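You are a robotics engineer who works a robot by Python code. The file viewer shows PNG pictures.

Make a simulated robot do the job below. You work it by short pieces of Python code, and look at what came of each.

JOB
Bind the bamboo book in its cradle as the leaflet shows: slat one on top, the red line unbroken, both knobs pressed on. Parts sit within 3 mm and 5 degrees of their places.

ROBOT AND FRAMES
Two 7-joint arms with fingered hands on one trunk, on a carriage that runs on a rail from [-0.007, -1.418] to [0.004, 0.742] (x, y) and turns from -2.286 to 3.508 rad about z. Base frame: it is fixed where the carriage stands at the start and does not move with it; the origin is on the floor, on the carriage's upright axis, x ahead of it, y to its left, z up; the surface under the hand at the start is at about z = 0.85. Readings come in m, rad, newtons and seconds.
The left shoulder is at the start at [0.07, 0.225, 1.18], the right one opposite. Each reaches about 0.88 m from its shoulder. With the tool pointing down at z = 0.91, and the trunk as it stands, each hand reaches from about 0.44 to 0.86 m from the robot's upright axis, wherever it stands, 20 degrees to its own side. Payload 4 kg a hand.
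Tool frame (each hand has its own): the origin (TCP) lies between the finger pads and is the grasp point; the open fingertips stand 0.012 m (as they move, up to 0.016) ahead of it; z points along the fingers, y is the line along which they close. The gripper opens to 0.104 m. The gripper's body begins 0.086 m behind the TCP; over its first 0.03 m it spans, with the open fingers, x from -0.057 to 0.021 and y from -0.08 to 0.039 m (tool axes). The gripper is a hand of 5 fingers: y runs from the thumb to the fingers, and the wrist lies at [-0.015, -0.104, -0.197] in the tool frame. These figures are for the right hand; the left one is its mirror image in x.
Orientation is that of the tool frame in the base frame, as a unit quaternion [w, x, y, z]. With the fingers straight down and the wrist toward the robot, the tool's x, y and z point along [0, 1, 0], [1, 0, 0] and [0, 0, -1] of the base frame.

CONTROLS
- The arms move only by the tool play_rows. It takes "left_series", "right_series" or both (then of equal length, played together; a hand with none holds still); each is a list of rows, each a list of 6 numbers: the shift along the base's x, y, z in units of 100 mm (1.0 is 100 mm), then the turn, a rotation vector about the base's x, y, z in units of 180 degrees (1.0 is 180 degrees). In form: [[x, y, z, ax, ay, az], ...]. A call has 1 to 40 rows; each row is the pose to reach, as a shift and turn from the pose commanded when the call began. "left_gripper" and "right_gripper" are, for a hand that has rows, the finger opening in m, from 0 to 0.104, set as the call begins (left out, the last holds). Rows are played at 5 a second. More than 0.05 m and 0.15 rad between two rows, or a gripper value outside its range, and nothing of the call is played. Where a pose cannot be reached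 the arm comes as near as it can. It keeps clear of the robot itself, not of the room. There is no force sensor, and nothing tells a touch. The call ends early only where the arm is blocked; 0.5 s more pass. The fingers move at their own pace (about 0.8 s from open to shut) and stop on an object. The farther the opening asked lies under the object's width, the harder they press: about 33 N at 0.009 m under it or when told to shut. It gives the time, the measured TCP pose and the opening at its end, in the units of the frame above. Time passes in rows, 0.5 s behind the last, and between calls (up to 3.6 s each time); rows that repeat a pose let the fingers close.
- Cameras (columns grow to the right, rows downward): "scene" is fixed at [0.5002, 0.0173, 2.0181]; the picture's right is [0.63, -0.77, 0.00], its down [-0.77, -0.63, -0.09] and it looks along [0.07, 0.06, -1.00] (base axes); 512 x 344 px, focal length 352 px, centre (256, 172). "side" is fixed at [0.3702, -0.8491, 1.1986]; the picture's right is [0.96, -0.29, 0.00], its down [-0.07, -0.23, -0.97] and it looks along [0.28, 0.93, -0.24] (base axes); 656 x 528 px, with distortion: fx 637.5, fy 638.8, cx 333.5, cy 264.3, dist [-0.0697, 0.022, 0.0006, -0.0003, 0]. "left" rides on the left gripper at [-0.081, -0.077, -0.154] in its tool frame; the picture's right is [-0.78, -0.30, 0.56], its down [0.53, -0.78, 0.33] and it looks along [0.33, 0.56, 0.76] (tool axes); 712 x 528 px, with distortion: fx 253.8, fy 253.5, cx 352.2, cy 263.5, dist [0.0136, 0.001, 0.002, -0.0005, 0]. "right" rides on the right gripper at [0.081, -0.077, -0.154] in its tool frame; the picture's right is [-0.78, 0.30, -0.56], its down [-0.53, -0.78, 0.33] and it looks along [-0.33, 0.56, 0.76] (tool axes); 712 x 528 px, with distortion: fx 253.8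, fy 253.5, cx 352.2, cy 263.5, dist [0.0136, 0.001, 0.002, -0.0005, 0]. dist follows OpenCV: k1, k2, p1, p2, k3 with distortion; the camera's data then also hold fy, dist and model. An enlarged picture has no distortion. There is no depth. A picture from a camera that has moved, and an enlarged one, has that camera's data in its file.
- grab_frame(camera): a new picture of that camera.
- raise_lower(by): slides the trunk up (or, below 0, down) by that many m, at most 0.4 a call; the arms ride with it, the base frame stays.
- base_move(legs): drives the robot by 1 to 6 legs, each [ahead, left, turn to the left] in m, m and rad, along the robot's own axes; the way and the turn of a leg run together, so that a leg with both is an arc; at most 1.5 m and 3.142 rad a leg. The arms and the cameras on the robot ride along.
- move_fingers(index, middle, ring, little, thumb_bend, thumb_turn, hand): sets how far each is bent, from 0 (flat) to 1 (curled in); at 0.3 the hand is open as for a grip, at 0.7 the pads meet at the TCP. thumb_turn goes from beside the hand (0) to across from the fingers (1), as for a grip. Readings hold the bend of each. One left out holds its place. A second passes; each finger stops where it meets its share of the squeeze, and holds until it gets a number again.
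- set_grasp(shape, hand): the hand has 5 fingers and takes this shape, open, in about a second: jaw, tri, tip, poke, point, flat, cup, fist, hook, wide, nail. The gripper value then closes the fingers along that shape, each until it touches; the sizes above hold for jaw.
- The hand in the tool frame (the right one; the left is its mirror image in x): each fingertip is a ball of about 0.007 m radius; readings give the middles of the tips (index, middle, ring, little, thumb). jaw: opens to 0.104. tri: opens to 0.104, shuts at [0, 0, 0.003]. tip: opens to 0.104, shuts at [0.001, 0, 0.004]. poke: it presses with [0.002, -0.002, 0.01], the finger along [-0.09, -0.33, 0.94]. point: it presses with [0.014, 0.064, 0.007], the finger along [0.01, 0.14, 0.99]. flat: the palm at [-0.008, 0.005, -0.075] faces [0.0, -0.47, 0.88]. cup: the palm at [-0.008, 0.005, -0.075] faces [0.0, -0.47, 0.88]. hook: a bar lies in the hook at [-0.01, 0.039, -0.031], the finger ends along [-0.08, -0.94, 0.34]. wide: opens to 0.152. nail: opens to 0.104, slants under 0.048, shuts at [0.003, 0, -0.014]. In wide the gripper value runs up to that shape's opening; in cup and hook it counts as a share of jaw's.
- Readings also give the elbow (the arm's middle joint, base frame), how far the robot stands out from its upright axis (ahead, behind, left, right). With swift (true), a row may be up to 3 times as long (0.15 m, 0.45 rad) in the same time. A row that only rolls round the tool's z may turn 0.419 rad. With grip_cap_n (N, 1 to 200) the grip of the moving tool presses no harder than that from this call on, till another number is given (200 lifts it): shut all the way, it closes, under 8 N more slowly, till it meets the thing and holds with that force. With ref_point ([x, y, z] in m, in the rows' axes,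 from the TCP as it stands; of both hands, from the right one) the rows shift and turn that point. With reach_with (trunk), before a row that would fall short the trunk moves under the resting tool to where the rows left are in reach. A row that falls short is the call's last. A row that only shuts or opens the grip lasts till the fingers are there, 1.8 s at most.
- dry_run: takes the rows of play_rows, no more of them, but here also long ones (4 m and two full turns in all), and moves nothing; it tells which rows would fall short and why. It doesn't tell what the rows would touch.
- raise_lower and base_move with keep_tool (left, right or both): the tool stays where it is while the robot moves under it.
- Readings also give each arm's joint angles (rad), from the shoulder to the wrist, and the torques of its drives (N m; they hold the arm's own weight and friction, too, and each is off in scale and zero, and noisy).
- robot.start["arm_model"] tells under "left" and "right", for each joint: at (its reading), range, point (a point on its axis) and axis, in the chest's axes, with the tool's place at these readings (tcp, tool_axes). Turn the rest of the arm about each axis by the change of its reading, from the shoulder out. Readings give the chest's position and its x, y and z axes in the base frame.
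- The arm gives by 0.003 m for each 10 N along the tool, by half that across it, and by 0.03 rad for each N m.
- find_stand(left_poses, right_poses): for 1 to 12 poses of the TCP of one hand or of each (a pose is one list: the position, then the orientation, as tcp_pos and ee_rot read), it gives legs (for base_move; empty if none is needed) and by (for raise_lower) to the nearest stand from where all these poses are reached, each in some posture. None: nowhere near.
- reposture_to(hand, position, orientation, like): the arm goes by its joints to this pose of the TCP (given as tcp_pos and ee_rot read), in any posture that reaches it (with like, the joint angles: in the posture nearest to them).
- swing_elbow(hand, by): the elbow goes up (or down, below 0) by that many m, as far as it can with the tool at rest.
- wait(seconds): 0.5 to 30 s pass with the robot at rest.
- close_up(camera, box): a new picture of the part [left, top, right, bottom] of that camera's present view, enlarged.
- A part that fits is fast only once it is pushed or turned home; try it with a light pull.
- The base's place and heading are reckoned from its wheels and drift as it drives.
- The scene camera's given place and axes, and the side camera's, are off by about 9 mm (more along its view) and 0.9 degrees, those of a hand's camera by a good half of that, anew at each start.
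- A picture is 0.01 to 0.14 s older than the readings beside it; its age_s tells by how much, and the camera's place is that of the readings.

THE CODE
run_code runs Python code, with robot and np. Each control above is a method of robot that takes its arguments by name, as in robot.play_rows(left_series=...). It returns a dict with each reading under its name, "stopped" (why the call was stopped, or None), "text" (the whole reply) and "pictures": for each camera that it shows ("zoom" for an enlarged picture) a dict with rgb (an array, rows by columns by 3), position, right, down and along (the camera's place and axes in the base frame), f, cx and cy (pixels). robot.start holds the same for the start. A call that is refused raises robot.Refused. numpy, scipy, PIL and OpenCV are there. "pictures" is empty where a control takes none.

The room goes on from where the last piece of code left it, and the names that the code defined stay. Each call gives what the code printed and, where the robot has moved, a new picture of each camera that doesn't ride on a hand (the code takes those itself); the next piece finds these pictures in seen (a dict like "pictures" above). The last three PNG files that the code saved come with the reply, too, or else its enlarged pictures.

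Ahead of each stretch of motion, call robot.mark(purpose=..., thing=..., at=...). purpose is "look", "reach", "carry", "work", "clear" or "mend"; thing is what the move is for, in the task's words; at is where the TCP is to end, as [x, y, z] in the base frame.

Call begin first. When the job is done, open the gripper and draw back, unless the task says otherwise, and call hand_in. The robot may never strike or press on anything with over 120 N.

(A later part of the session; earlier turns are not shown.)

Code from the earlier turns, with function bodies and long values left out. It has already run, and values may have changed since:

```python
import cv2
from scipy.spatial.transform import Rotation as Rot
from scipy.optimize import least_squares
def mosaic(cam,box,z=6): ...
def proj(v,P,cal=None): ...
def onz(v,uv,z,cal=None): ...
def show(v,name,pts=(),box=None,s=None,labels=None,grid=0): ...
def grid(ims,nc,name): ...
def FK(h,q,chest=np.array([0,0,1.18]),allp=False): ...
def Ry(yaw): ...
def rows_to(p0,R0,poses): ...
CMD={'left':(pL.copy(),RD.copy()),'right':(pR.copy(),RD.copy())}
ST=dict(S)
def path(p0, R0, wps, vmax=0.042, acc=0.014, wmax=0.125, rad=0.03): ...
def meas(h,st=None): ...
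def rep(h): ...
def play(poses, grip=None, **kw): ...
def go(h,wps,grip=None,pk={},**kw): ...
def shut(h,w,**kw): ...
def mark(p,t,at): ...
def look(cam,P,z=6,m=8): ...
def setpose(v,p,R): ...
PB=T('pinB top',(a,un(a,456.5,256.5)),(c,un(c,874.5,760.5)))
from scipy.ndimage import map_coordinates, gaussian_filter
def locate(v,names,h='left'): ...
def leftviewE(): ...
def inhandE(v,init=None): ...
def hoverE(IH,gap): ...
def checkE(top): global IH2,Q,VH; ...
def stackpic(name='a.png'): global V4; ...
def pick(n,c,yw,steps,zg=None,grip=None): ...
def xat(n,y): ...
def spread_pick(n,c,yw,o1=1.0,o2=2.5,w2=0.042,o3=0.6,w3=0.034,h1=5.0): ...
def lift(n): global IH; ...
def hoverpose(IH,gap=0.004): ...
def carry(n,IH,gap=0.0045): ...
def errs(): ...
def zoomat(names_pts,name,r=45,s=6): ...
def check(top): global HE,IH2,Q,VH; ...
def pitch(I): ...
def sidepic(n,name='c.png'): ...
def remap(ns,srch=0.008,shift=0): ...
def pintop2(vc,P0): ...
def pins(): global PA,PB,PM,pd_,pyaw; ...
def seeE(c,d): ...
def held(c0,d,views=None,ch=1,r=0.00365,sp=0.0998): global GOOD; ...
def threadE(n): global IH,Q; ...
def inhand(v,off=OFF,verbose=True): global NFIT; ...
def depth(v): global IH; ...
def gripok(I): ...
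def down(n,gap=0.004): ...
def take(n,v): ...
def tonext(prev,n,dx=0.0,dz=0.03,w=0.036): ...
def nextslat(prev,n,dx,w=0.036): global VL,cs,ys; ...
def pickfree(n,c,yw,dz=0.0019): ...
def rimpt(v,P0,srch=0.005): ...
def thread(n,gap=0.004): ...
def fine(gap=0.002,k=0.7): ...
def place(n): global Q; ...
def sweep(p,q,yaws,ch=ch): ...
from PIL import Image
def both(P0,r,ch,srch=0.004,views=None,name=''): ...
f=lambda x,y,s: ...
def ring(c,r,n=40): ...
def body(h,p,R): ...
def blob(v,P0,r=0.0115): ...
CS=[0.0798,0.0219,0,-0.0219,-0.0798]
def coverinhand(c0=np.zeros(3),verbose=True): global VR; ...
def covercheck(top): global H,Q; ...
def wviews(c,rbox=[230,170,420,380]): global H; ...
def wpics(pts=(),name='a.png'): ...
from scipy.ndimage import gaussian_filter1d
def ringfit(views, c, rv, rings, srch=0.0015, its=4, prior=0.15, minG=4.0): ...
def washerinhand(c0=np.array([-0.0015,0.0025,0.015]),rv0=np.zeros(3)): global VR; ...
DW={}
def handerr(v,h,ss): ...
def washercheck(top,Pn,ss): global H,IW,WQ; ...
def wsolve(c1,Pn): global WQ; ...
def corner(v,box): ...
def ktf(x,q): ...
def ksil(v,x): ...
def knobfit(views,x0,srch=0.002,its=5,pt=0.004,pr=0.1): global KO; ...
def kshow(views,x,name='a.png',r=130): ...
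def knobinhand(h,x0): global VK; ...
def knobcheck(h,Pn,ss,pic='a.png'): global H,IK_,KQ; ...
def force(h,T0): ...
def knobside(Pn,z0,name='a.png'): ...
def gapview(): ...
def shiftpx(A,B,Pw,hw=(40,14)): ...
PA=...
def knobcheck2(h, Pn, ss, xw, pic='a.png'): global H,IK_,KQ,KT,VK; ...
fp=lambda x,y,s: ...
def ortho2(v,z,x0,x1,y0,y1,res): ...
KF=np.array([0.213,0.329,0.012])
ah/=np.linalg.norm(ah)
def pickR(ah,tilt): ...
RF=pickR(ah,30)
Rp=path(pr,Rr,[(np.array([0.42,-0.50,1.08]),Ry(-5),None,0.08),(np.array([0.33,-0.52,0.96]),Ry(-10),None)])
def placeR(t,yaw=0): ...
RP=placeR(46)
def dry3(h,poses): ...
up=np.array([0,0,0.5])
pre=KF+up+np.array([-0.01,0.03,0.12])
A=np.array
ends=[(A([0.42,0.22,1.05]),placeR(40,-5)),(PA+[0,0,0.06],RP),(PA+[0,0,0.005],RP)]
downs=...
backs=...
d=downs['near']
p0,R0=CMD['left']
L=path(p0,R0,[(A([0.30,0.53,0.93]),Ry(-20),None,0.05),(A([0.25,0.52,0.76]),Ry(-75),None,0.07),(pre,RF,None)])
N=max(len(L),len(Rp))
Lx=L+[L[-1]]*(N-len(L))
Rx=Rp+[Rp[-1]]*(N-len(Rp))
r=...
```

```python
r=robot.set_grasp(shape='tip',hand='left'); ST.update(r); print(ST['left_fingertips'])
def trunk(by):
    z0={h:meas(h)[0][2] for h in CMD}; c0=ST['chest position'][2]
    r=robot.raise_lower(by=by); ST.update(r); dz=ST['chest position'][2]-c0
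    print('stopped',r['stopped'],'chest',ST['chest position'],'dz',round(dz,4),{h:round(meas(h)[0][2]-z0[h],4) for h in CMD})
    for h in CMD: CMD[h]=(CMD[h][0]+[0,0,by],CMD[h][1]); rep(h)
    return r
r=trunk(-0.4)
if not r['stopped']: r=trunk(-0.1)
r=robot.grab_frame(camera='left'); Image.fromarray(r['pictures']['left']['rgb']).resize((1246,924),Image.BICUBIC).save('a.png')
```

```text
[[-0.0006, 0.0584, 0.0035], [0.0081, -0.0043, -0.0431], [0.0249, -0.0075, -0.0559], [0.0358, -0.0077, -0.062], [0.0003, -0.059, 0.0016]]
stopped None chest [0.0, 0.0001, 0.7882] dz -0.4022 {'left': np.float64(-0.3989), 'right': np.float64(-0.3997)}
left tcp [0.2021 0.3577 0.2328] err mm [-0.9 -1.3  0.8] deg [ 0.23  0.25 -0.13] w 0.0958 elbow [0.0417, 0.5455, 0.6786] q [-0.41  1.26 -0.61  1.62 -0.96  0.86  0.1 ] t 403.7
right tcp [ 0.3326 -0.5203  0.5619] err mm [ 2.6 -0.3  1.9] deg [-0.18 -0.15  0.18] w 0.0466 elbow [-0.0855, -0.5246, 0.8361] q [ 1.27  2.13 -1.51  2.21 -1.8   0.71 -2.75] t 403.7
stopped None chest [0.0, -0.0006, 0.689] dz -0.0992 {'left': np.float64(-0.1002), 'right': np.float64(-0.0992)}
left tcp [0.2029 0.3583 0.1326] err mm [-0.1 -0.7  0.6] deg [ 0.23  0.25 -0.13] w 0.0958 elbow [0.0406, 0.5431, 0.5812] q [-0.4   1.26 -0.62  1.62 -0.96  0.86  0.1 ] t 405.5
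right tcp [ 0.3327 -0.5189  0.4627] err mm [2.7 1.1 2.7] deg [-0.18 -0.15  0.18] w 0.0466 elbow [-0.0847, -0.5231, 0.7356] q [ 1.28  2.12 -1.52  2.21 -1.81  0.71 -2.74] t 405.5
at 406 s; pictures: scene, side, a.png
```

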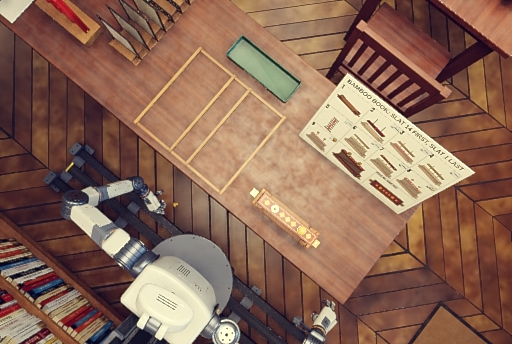

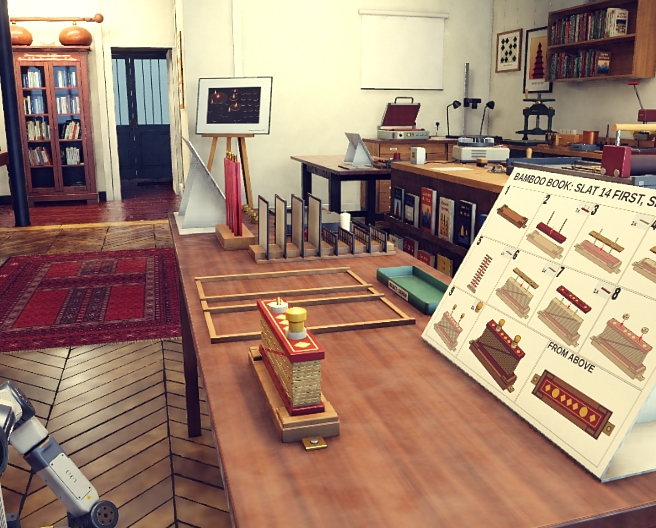

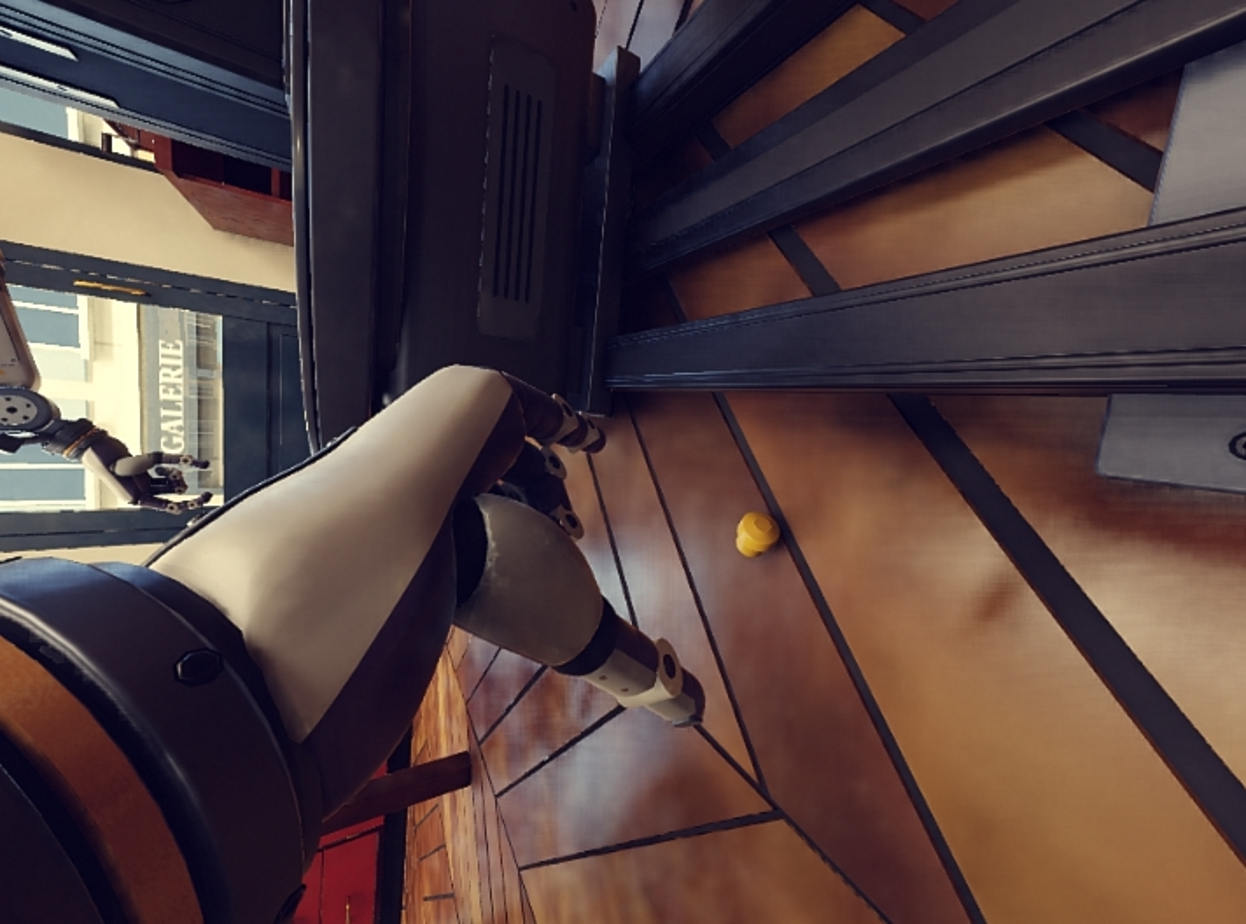

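```python
def axrv(n):
    n=np.array(n,float)/np.linalg.norm(n); a=np.cross([0,0,1],n); return (a/np.linalg.norm(a)*np.arccos(n[2]))[:2]
def kax(x): return Rot.from_rotvec([x[3],x[4],0]).apply([0,0,1])
def kdesc(x,nm=''):
    n=kax(x); cap=x[:3]+n*0.0162; print(nm,'cap',cap.round(4),'foot',x[:3].round(4),'az of stem',round(np.degrees(np.arctan2(-n[1],-n[0])),1),'elev',round(np.degrees(np.arcsin(n[2])),1)); return cap
vl=setpose(mosaic('left',[373,262,491,350],6),*CMD['left']); vs=mosaic('scene',[133,176,218,233],6)
n0=np.array([-ah[0]*0.97,-ah[1]*0.97,0.24]); uv=np.array([vl.img.shape[1]*0.505,vl.img.shape[0]*0.49])
cg=onz(vl,uv,0.012); print(cg)
x0=np.concatenate([cg-n0*0.013,axrv(n0)])
xl,n,e=knobfit({'l':vl},x0,srch=0.004,pt=0.01,pr=0.3,its=6); kdesc(xl,'left'); print(n,e)
M=np.vstack([ring([0,0,0.024],0.005,12),ring([0,0,0.0],0.009,18),ring([0,0,0.0118],0.0117,24)])
c=proj(vl,cg); ia=show(vl,None,proj(vl,ktf(xl,M)),box=np.concatenate([c-110,c+110]),s=3)
xs,n,e=knobfit({'s':vs},np.concatenate([A([0.2144,0.3269,0.012])-n0*0.0162,axrv(n0)]),srch=0.004,pt=0.002,pr=0.3,its=6); kdesc(xs,'scene'); print(n,e)
c=proj(vs,xs[:3]); ib=show(vs,None,proj(vs,ktf(xs,M))[::2],box=np.concatenate([c-44,c+44]),s=7.5); grid([ia,ib],2,'a.png')
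```

```text
[0.2182 0.3207 0.012 ]
left cap [0.2168 0.3211 0.0119] foot [0.2286 0.3111 0.0069] az of stem -40.2 elev 17.8
[61] 0.1045738124989315
scene cap [0.2147 0.3259 0.0119] foot [0.2266 0.3157 0.0078] az of stem -40.5 elev 14.7
[81] 0.16229964440554376
at 408 s; pictures: a.png
```

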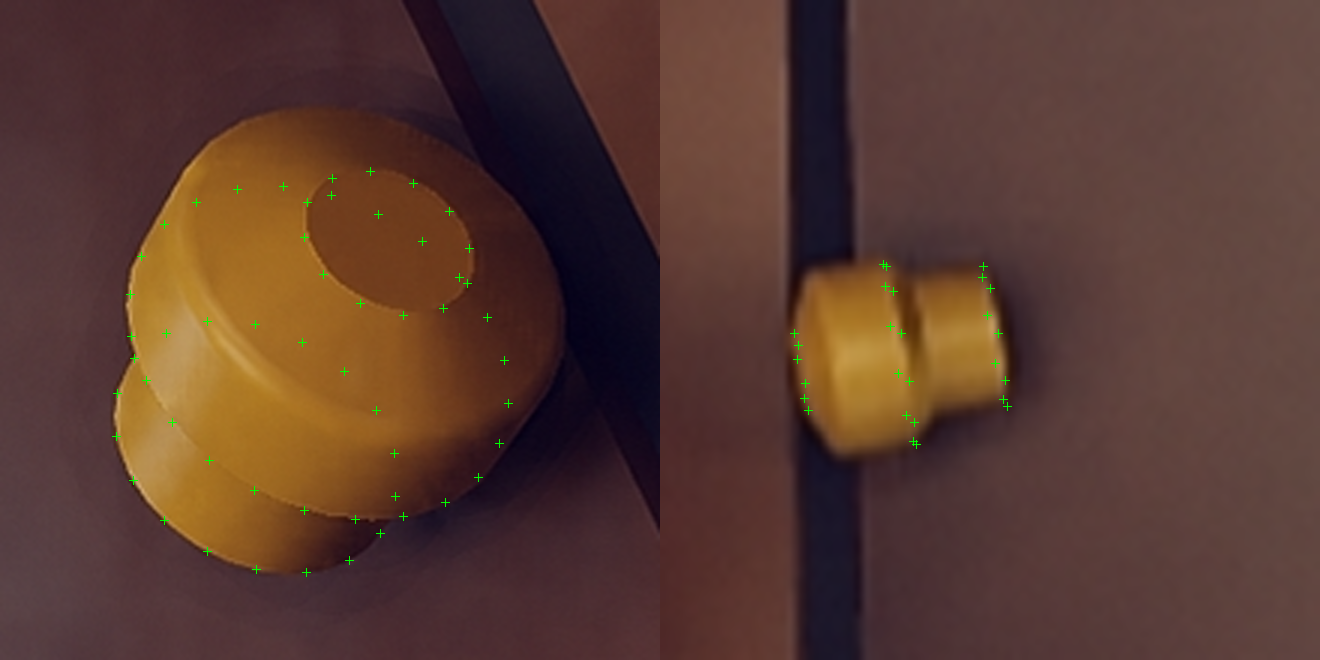

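```python
az=np.radians(-40.3); ah=A([np.cos(az),np.sin(az),0]); RF=pickR(ah,31); cap=A([0.2166,0.3214,0.0125])
gF=cap-RF@A([0,0,0.0036]); p0,R0=CMD['left']
ps=path(p0,R0,[(gF+[0,0,0.06],RF,0.025,0.03),(gF+[0,0,0.028],RF,0.015)])
print(dry3('left',ps+[(gF,RF),(gF-[0,0,0.01],RF)]))
play({'left':ps},{'left':0.040}); print(ST['left_fingertips'])
def kfit_hand(x0,box,pr=0.1):
    v=setpose(mosaic('left',box,6),*CMD['left']); x,n,e=knobfit({'l':v},x0,srch=0.003,pt=0.004,pr=pr,its=6); c=kdesc(x,'left'); print(n,round(e,2))
    pm,Rm=CMD['left']; print('cap in tool mm',(Rm.T@(c-pm)*1000).round(2),'axis in tool',(Rm.T@kax(x)).round(3))
    tips=np.array(ST['left_fingertips'])[[0,4]]@Rm.T+pm; u=proj(v,c)
    show(v,'a.png',np.vstack([proj(v,ktf(x,M)),proj(v,tips)]),box=np.concatenate([u-260,u+260]),s=1.8); return x,c
xl,cap=kfit_hand(xl,[310,240,440,360])
```

```text
every row is in reach
left tcp [0.2141 0.3209 0.0439] err mm [-1.1 -1.7  0.3] deg [-0.06  0.14 -0.03] w 0.0398 elbow [0.0397, 0.4982, 0.4854] q [-0.23  0.96 -0.71  1.33 -1.09  0.89  0.07] t 411.6
[[-0.0001, 0.0253, 0.0047], [0.0081, -0.0032, -0.047], [0.0249, -0.0075, -0.0559], [0.0358, -0.0077, -0.062], [0.0, -0.0277, 0.003]]
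left cap [0.2176 0.3168 0.0085] foot [0.2288 0.3061 0.0037] az of stem -44.0 elev 17.2
[29] 0.56
cap in tool mm [-13.26   2.82  32.94] axis in tool [-0.664 -0.061 -0.745]
at 412 s; pictures: scene, side, a.png
```

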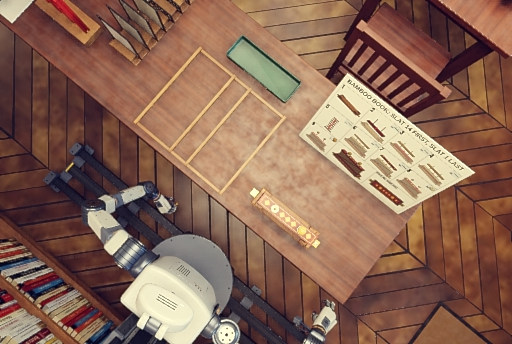

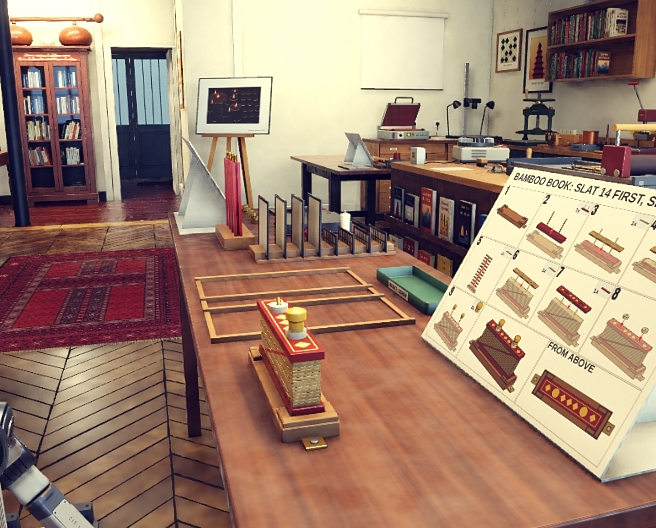

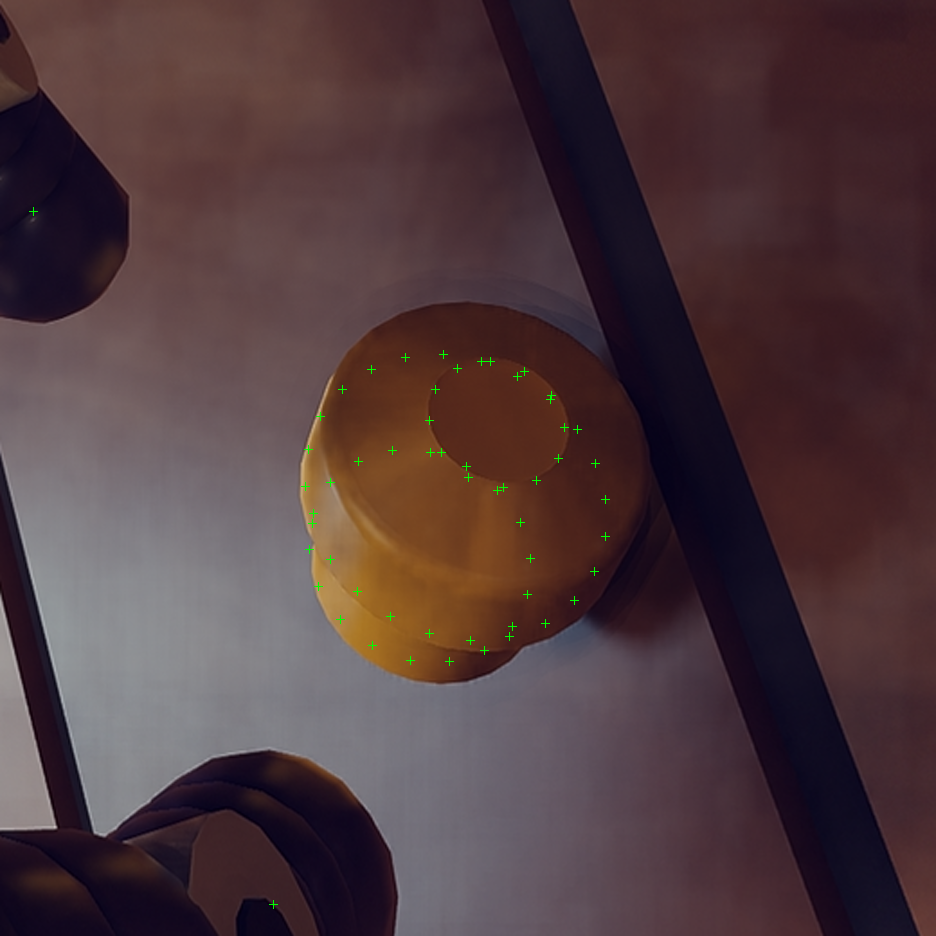

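```python
def knobfit2(views,x0,srch=0.002,its=6,pt=0.004,pr=0.1,excl=None,disc=True):
    x=np.array(x0,float); x0=np.array(x0,float)
    for it in range(its):
        O=[]
        for k,v in views.items():
            im=cv2.GaussianBlur(v.img.astype(np.float32),(0,0),0.8); Y=(im[...,0]*0.3+im[...,1]*0.7-im[...,2])/(im[...,0]*0.3+im[...,1]*0.7+im[...,2]+20); Lm=np.log(im[...,0]*0.5+im[...,1]*0.5+10)
            sc=v.f/np.linalg.norm(x[:3]-v.pos); ss=np.arange(-srch*sc-5,srch*sc+5,0.25)
            for q,uv,nr in ksil(v,x):
                if excl and any(np.linalg.norm(uv-u)<r for u,r in excl.get(k,[])): continue
                pp=uv+ss[:,None]*nr; S=lambda I:map_coordinates(I,[pp[:,1],pp[:,0]],order=1,mode='nearest')
                d=-gaussian_filter1d(S(Y),5,order=1)*4; m=d.argmax()
                if d[m]<0.02 or m<10 or m>len(d)-11: continue
                lo,hi=m-8,m+9; dg=np.abs(gaussian_filter1d(S(im[...,0]*0.5+im[...,1]*0.5),3,order=1))[lo:hi]
                if dg.max()*4>4: m=lo+dg.argmax()
                O.append((k,q,pp[m],nr))
            if disc and it>=2 and k!='side':
                cu=proj(v,ktf(x,np.array([0,0,0.024])))
                for a in np.arange(0,2*np.pi,0.26):
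                    u=A([np.cos(a),np.sin(a),0]); q=u*0.005+[0,0,0.024]; uv=proj(v,ktf(x,q)); tg=proj(v,ktf(x,q+A([-u[1],u[0],0])*1e-4))-uv; nr=A([tg[1],-tg[0]])/np.linalg.norm(tg)
                    if excl and any(np.linalg.norm(uv-u_)<r for u_,r in excl.get(k,[])): continue
                    s2=np.arange(-6,6,0.25); pp=uv+s2[:,None]*nr; d=np.abs(gaussian_filter1d(map_coordinates(Lm,[pp[:,1],pp[:,0]],order=1,mode='nearest'),3,order=1))*4; m=d.argmax()
                    if d[m]>0.025 and 2<m<len(d)-3: O.append((k,q,pp[m],nr))
        def f(x):
            r=[]
            for k,v in views.items():
                o=[a for a in O if a[0]==k]
                if o: r.append(((proj(v,ktf(x,np.array([a[1] for a in o])))-np.array([a[2] for a in o]))*np.array([a[3] for a in o])).sum(1))
            return np.concatenate(r+[(x[:3]-x0[:3])/pt,(x[3:]-x0[3:])/pr])
        s=least_squares(f,x,loss='cauchy',f_scale=0.6 if it>1 else 2.0,x_scale=0.001); x=s.x; srch=max(srch*0.55,0.0004)
    global KO; KO=O
    return x,[sum(a[0]==k for a in O) for k in views],np.median(np.abs(s.fun))
def kfit_hand(x0,box,pr=0.1,srch=0.003,name='a.png'):
    v=setpose(mosaic('left',box,6),*CMD['left']); pm,Rm=CMD['left']; tips=np.array(ST['left_fingertips'])[[0,4]]@Rm.T+pm
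    ex={'l':[(proj(v,t),r*v.f/np.linalg.norm(t-v.pos)) for t,r in zip(tips,(0.0095,0.0115))]}
    x,n,e=knobfit2({'l':v},x0,srch=srch,pr=pr,excl=ex); c=kdesc(x,'left'); print(n,round(e,2))
    print('cap in tool mm',(Rm.T@(c-pm)*1000).round(2),'axis in tool',(Rm.T@kax(x)).round(3)); u=proj(v,c)
    show(v,name,np.vstack([proj(v,ktf(x,M)),proj(v,tips)]),box=np.concatenate([u-230,u+230]),s=1.9); return x,c
n0=-ah*np.cos(np.radians(15))+[0,0,np.sin(np.radians(15))]
xl,cap=kfit_hand(np.concatenate([A([0.2166,0.3214,0.0122])-n0*0.0162,axrv(n0)]),[310,240,440,360])
```

```text
left cap [0.216  0.3216 0.0121] foot [0.228  0.3117 0.0074] az of stem -39.5 elev 16.9
[132] 0.25
cap in tool mm [-15.14   0.23  27.68] axis in tool [-0.671  0.013 -0.742]
at 412 s; pictures: a.png
```

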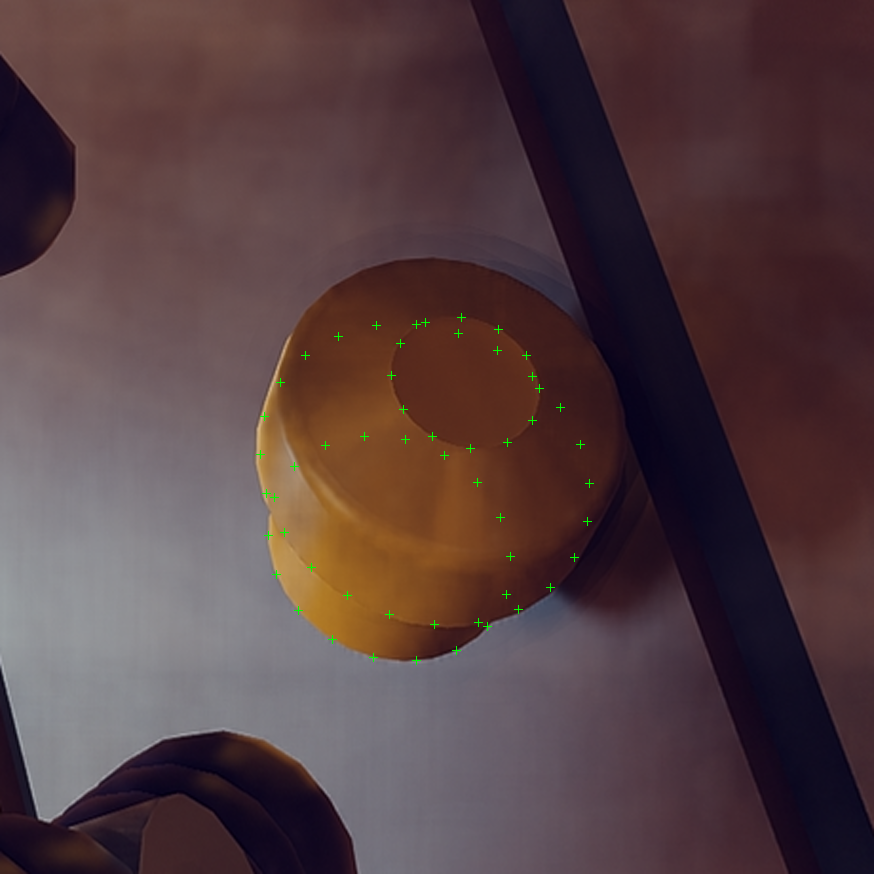

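```python
gF=cap-RF@A([0,-0.0005,0.0036]); print(gF)
go('left',[(gF+[0,0,0.012],RF,0.009,0.004),(gF,RF,0.005)]); print(ST['left_fingertips'],ST['left_joint torques'])
xl,cap=kfit_hand(xl,[305,240,420,350])
```

```text
[0.2143 0.3224 0.0152]
left tcp [0.2148 0.3225 0.0161] err mm [0.5 0.1 0.9] deg [-0.09  0.15  0.08] w 0.0413 elbow [0.0427, 0.4792, 0.4607] q [-0.18  0.88 -0.72  1.19 -1.1   0.93  0.  ] t 413.0
[[0.0001, 0.0269, 0.0043], [0.0081, -0.0032, -0.047], [0.0249, -0.0075, -0.0559], [0.0358, -0.0077, -0.062], [-0.0007, -0.0279, 0.0031]] [1.19, 9.62, 3.44, 4.27, 0.31, 0.5, -0.06]
left cap [0.2153 0.3201 0.0114] foot [0.2273 0.3103 0.0067] az of stem -39.4 elev 16.8
[136] 0.4
cap in tool mm [0.01 1.06 4.42] axis in tool [-0.671  0.016 -0.741]
at 413 s; pictures: scene, side, a.png
```

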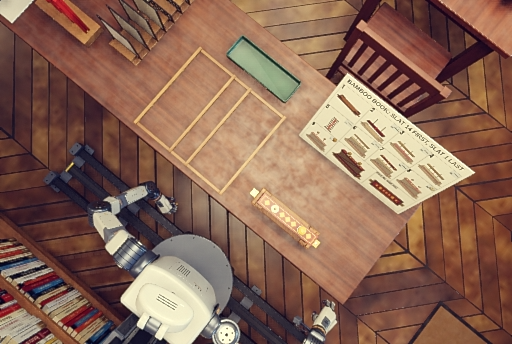

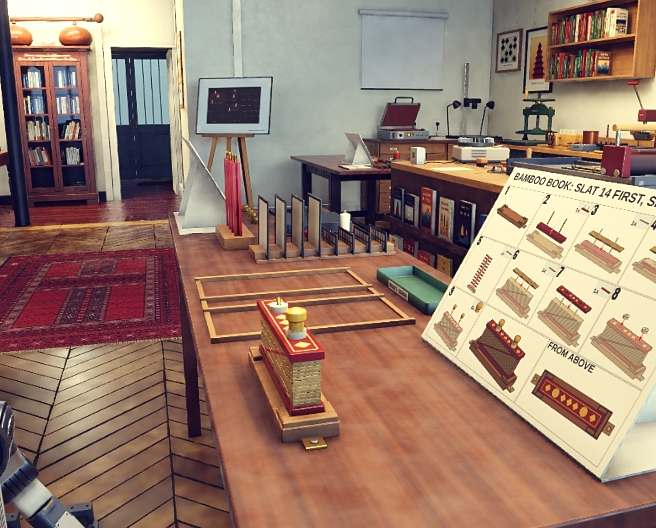

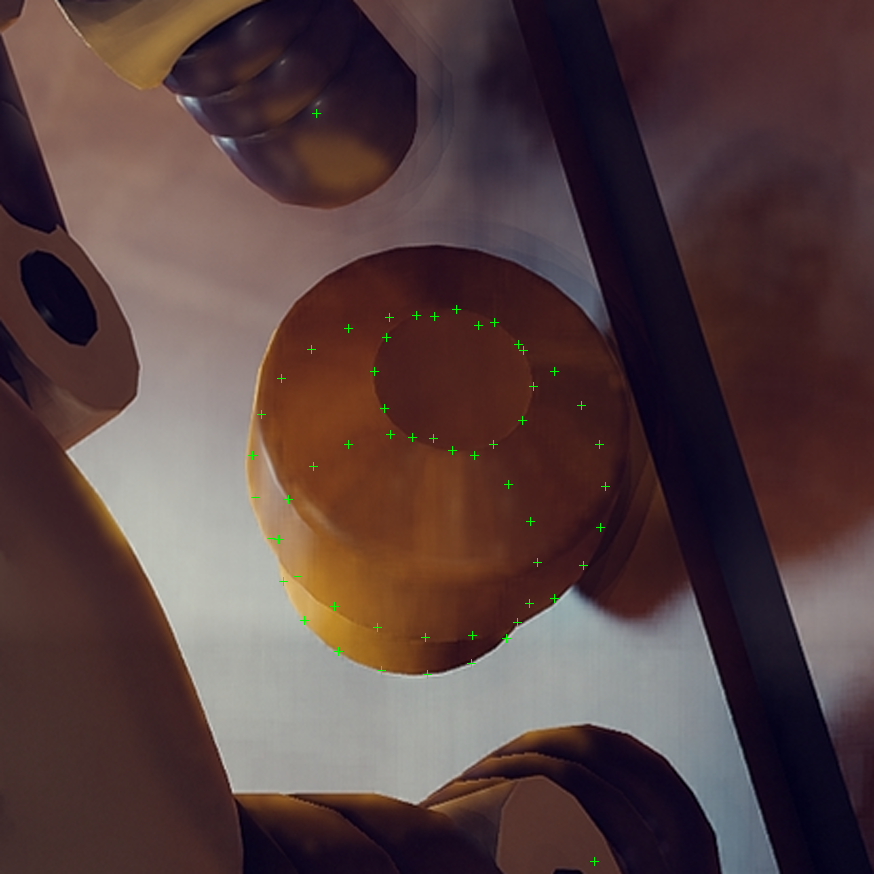

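```python
shut('left',0.0,grip_cap_n=6); print(ST['left_fingertips'])
xl,cap=kfit_hand(xl,[305,240,420,350],srch=0.002)
pm,Rm=CMD['left']; ct=Rm.T@(cap-pm)
def carryfit(x,p0,R0):
    p1,R1=CMD['left']; D=R1@R0.T; return np.concatenate([p1+D@(x[:3]-p0),axrv(D@kax(x))])
if ST['left_gripper_width']>0.015 and np.linalg.norm(ct-[0,0,0.004])<0.003:
    mark('mend','carry the second knob back up to the far pin',[PA[0],PA[1],0.975])
    go('left',[(pm+[0,0,0.03],Rm,0.008)]); print(ST['left_fingertips'])
    xl,cap=kfit_hand(carryfit(xl,pm,Rm),[305,240,420,350],srch=0.002,name='b.png')
```

```text
left tcp [0.2146 0.3227 0.0161] err mm [0.3 0.3 0.9] deg [0.05 0.21 0.09] w 0.0208 elbow [0.0427, 0.4792, 0.4607] q [-0.18  0.88 -0.72  1.19 -1.1   0.92  0.  ] t 414.7
[[-0.0011, 0.017, 0.0042], [0.0097, -0.0038, -0.0527], [0.0253, -0.0074, -0.0602], [0.0347, -0.0074, -0.0659], [-0.0004, -0.0167, 0.0032]]
left cap [0.2145 0.3197 0.0111] foot [0.2268 0.31   0.0071] az of stem -38.4 elev 14.1
[80] 0.33
cap in tool mm [-0.43  1.92  4.48] axis in tool [-0.705  0.033 -0.709]
left tcp [0.2138 0.3221 0.0452] err mm [-0.5 -0.3  0. ] deg [0.05 0.21 0.09] w 0.0212 elbow [0.0401, 0.4975, 0.4869] q [-0.23  0.96 -0.71  1.34 -1.08  0.88  0.07] t 416.2
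[[-0.0011, 0.017, 0.0042], [0.0086, -0.0025, -0.0586], [0.0258, -0.0051, -0.0649], [0.0372, -0.0046, -0.07], [-0.0004, -0.0167, 0.0032]]
left cap [0.2145 0.3195 0.041 ] foot [0.2268 0.3097 0.0371] az of stem -38.6 elev 14.1
[80] 0.22
cap in tool mm [-0.32  2.09  4.61] axis in tool [-0.705  0.029 -0.709]
at 416 s; pictures: scene, side, a.png, b.png
```

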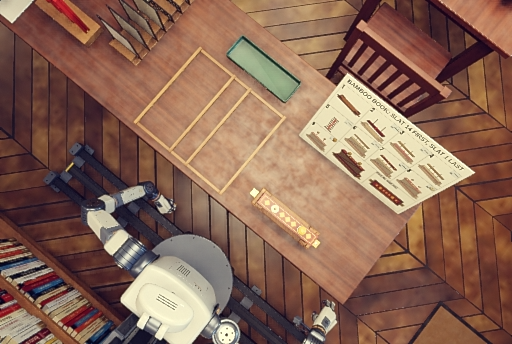

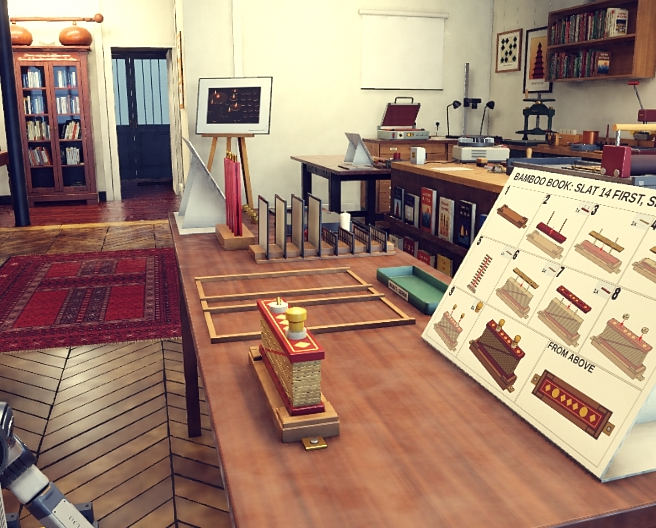

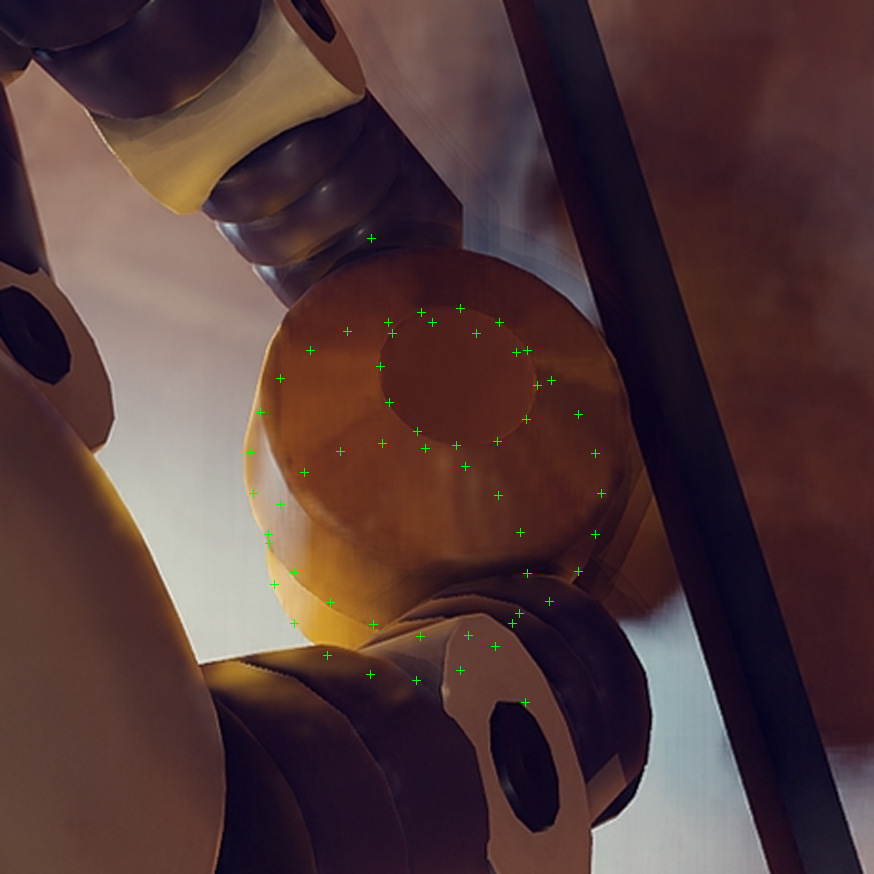

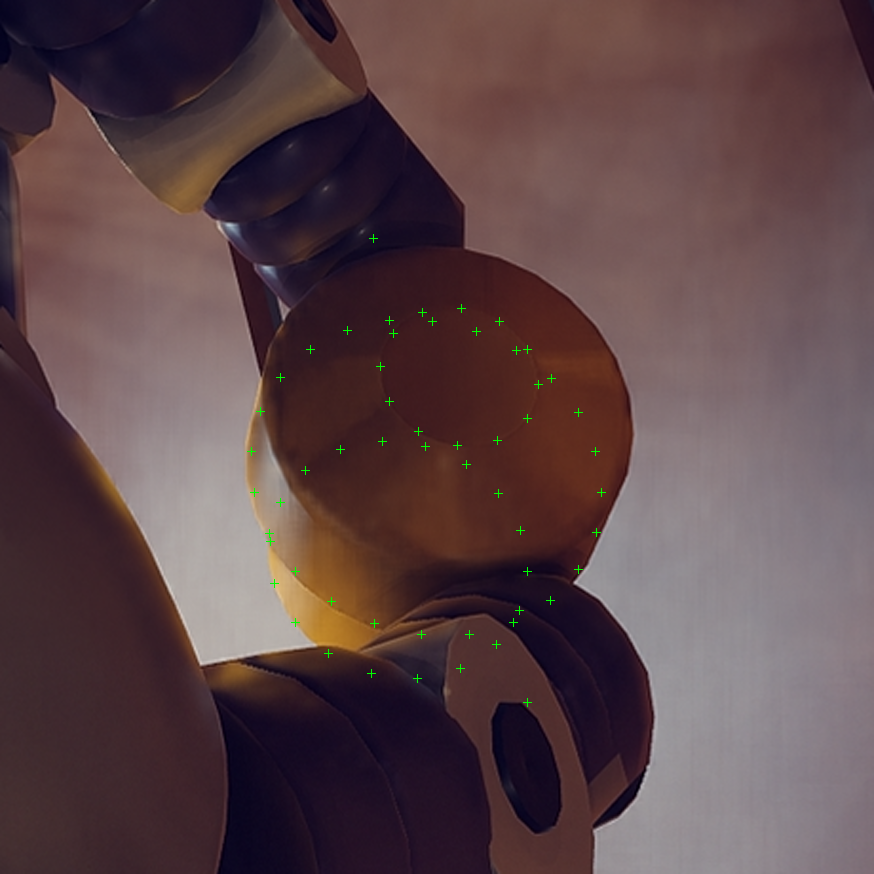

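```python
o=A([0,0,0.66]); RP=placeR(45)
ret=[(A([0.28,0.45,0.88]),Ry(-70)),(A([0.36,0.42,1.0]),Ry(-15)),(A([0.45,0.25,1.03]),placeR(30,0)),(PA+[0,0,0.06],RP),(PA,RP)]
t=dry3('left',[(p-o,R) for p,R in ret]); print(t)
if 'every' in t:
    for by in (0.4,0.26):
        pm,Rm=CMD['left']; r=trunk(by); print(ST['left_fingertips'])
        xl,cap=kfit_hand(carryfit(xl,pm,Rm),[305,240,420,350],srch=0.002,name='b.png')
        if r['stopped'] or ST['left_gripper_width']<0.015: break
```

```text
every row is in reach
stopped None chest [0.0003, 0.0001, 1.0878] dz 0.3988 {'left': np.float64(0.3985), 'right': np.float64(0.3999)}
left tcp [0.2128 0.3207 0.4437] err mm [-1.5 -1.7 -1.5] deg [0.05 0.21 0.09] w 0.0212 elbow [0.0396, 0.4977, 0.8855] q [-0.24  0.96 -0.7   1.35 -1.09  0.88  0.08] t 421.6
right tcp [ 0.3321 -0.5201  0.8614] err mm [ 2.1 -0.1  1.4] deg [-0.18 -0.15  0.18] w 0.0466 elbow [-0.0832, -0.5262, 1.135] q [ 1.27  2.13 -1.51  2.21 -1.81  0.7  -2.74] t 421.6
[[-0.0011, 0.017, 0.0042], [0.0086, -0.0025, -0.0586], [0.0258, -0.0051, -0.0649], [0.0372, -0.0046, -0.07], [-0.0004, -0.0167, 0.0032]]
left cap [0.2142 0.3202 0.4416] foot [0.2264 0.3103 0.4376] az of stem -39.0 elev 14.0
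[70] 0.17
cap in tool mm [-0.65  1.78  3.8 ] axis in tool [-0.707  0.021 -0.707]
stopped None chest [-0.0001, -0.0001, 1.3478] dz 0.26 {'left': np.float64(0.2598), 'right': np.float64(0.2602)}
left tcp [0.2149 0.321  0.7035] err mm [ 0.6 -1.4 -1.7] deg [0.05 0.21 0.09] w 0.0212 elbow [0.0358, 0.4957, 1.1444] q [-0.24  0.96 -0.7   1.35 -1.09  0.89  0.08] t 425.3
right tcp [ 0.3315 -0.5201  1.1216] err mm [ 1.5 -0.1  1.6] deg [-0.18 -0.15  0.18] w 0.0466 elbow [-0.0857, -0.5269, 1.3946] q [ 1.28  2.13 -1.51  2.21 -1.8   0.71 -2.75] t 425.3
[[-0.0004, 0.0168, 0.0038], [0.0086, -0.0025, -0.0586], [0.0254, -0.0043, -0.0646], [0.0372, -0.0046, -0.07], [-0.0012, -0.0161, 0.0027]]
left cap [0.214  0.32   0.7014] foot [0.2267 0.3107 0.6974] az of stem -36.4 elev 14.2
[69] 0.17
cap in tool mm [-0.78  1.99  3.94] axis in tool [-0.703  0.067 -0.708]
at 425 s; pictures: scene, side, b.png
```

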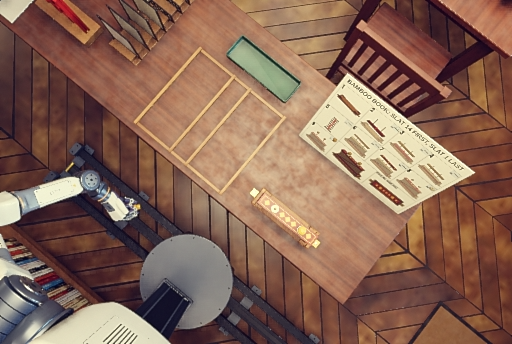

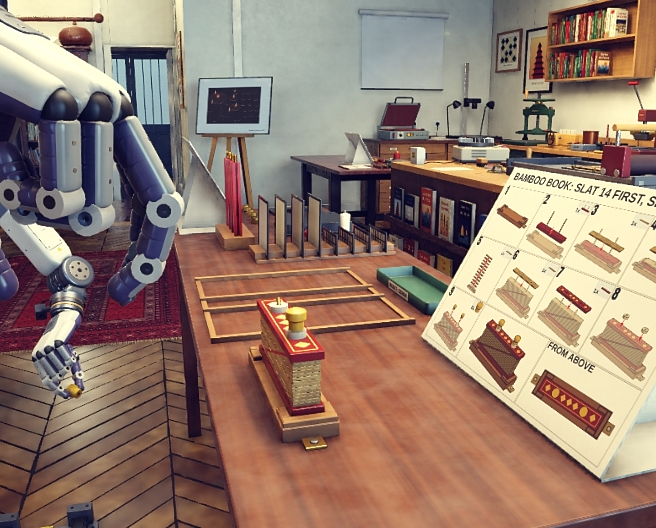

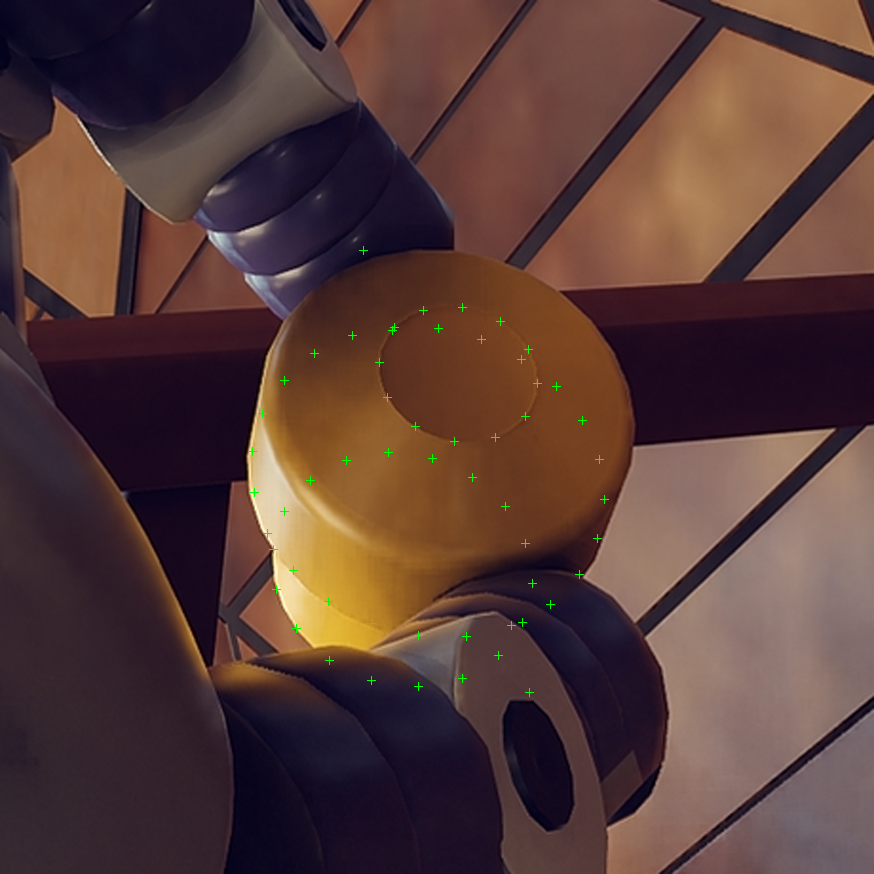

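```python
vc=look('scene',np.array([PA+[0,0.045,0],PB]),m=8); q,a=pintop2(vc,PA); q=q-[0.0002,0,0]; print(((q-PA)*1000).round(2),a)
if a>60: PA=q
for s in CS[:4]:
    uv,c,ar=blob(vc,DW[s]); print(s,((c-DW[s])*1000).round(2),round(ar))
    if 175<ar<190: DW[s]=c
pm,Rm=CMD['left']; at=Rm.T@kax(xl); ft=Rm.T@(xl[:3]-pm)
def upright(R,at):
    n=R@at; a=np.cross(n,[0,0,1]); return Rot.from_rotvec(a/np.linalg.norm(a)*np.arcsin(np.linalg.norm(a))).as_matrix()@R
Rh=upright(RP,at); hov=PA+[0,0,0.007]-Rh@ft-A([-0.002,0.0005,0.0]); print(hov,Rh)
ps=path(pm,Rm,[(ret[0][0],ret[0][1],None,0.06),(ret[1][0],ret[1][1],None,0.06),(ret[2][0],ret[2][1],None,0.08),(hov+[0,0.004,0.035],Rh,None,0.018),(hov,Rh,0.009)])
t=dry3('left',ps[1::2]+[ps[-1],(hov-[0,0,0.025],Rh)]); print(len(ps),t)
if 'every' in t:
    play({'left':ps}); print(ST['left_fingertips'],ST['chest position'])
    xl,cap=kfit_hand(carryfit(xl,pm,Rm),[305,240,420,350],srch=0.002,name='b.png')
    H={'side':look('side',np.array([PA+[0.03,0,0.04],PA-[0.03,0,0.02]]),m=6),'scene':look('scene',np.array([PA]),m=6)}; wpics([PA])
```

```text
[0. 0. 0.] 100.66864013671875
0.0798 [-0.   -0.01  0.  ] 180
0.0219 [0.   0.01 0.  ] 181
0 [ 0.   -0.01  0.  ] 181
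-0.0219 [0.01 0.   0.  ] 181
[ 0.5278 -0.0606  0.9886] [[ 0.047   0.9978  0.0472]
 [ 0.7096 -0.0001 -0.7046]
 [-0.703   0.0667 -0.708 ]]
36 every row is in reach
left tcp [ 0.5273 -0.0607  0.9898] err mm [-0.5 -0.1  1.2] deg [-0.03 -0.07  0.12] w 0.021 elbow [0.1967, 0.3187, 1.0455] q [ 0.36  0.32 -0.78  1.81  0.34 -0.82  1.14] t 432.8
[[-0.0004, 0.0168, 0.0038], [0.0086, -0.0025, -0.0586], [0.0254, -0.0043, -0.0646], [0.0372, -0.0046, -0.07], [-0.0003, -0.0173, 0.0031]] [-0.0002, -0.0001, 1.3483]
left cap [ 0.5302 -0.0631  0.9857] foot [ 0.5309 -0.063   0.9695] az of stem 9.3 elev 87.7
[61] 0.32
cap in tool mm [0.32 2.2  3.87] axis in tool [-0.709  0.027 -0.705]
at 433 s; pictures: scene, side, b.png, a.png
```

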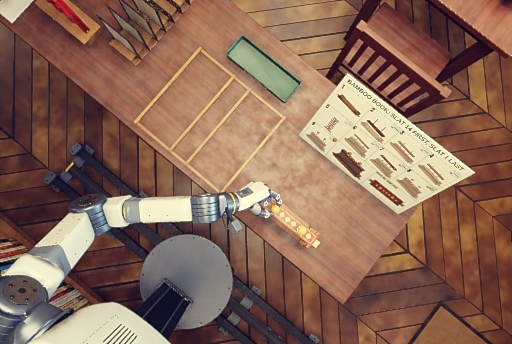

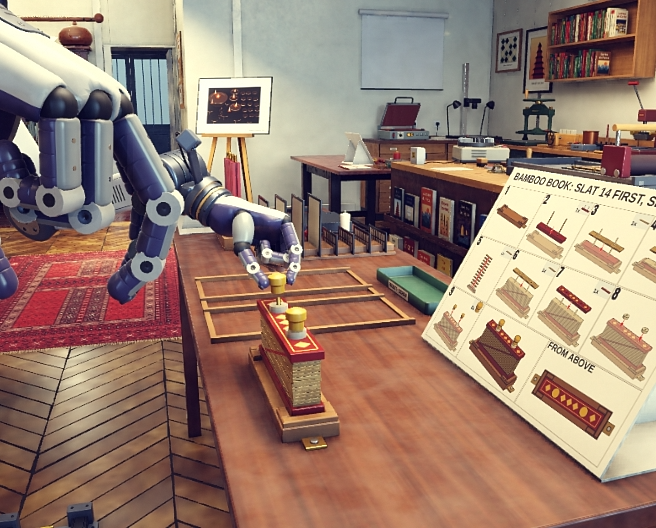

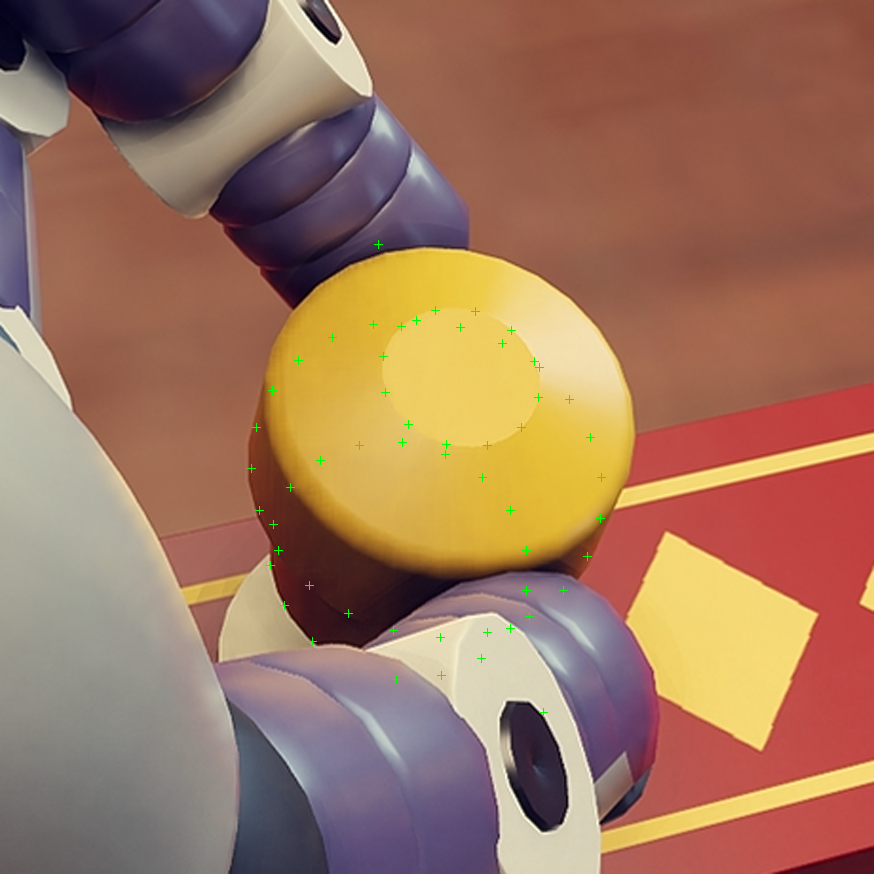

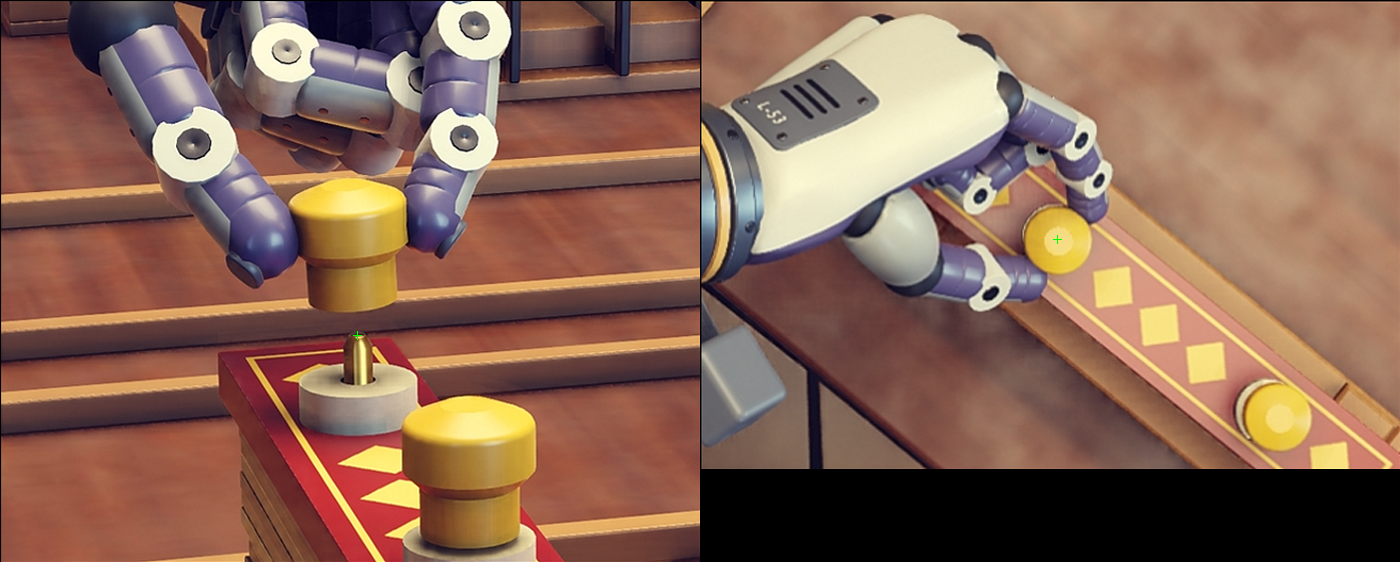

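```python
def knobA(x0,new=True,name='a.png'):
    global H,XK
    if new: H={'side':look('side',np.array([PA+[0.03,0,0.04],PA-[0.03,0,0.02]]),m=6),'scene':look('scene',np.array([PA]),m=6)}
    x,n,e=knobfit(H,np.array(x0,float),srch=0.002,pt=0.003,pr=0.06)
    x,n,e=knobfit(H,x,srch=0.0008,pt=0.003,pr=0.06,its=3); XK=x
    print('foot vs pin tip mm',((x[:3]-PA)*1000).round(2),'tilt',np.degrees(x[3:]).round(2),n,round(e,2))
    ims=[]
    for k,r,s in (('side',120,2.8),('scene',48,7)):
        c=proj(H[k],ktf(x,A([0,0,0.008]))); ims.append(show(H[k],None,np.vstack([proj(H[k],ktf(x,M[:30])),proj(H[k],PA)]),box=np.concatenate([c-r,c+r]),s=s))
    grid(ims,2,name); return x
knobA([*(PA+[-0.001,0,0.007]),0,0],new=False)
xb,n,e=knobfit(H,np.array([PB[0],PB[1],0.9548,0,0]),srch=0.0015,pr=0.02); print('knob B',((xb[:3]-PB)*1000).round(2),np.degrees(xb[3:]).round(2),n,e)
```

```text
foot vs pin tip mm [-0.43  1.77  6.99] tilt [-0.56 -1.5 ] [87, 54] 0.23
knob B [-0.21 -0.26 -8.49] [-0.61  0.61] [107, 54] 0.30993814832680566
at 433 s; pictures: a.png
```

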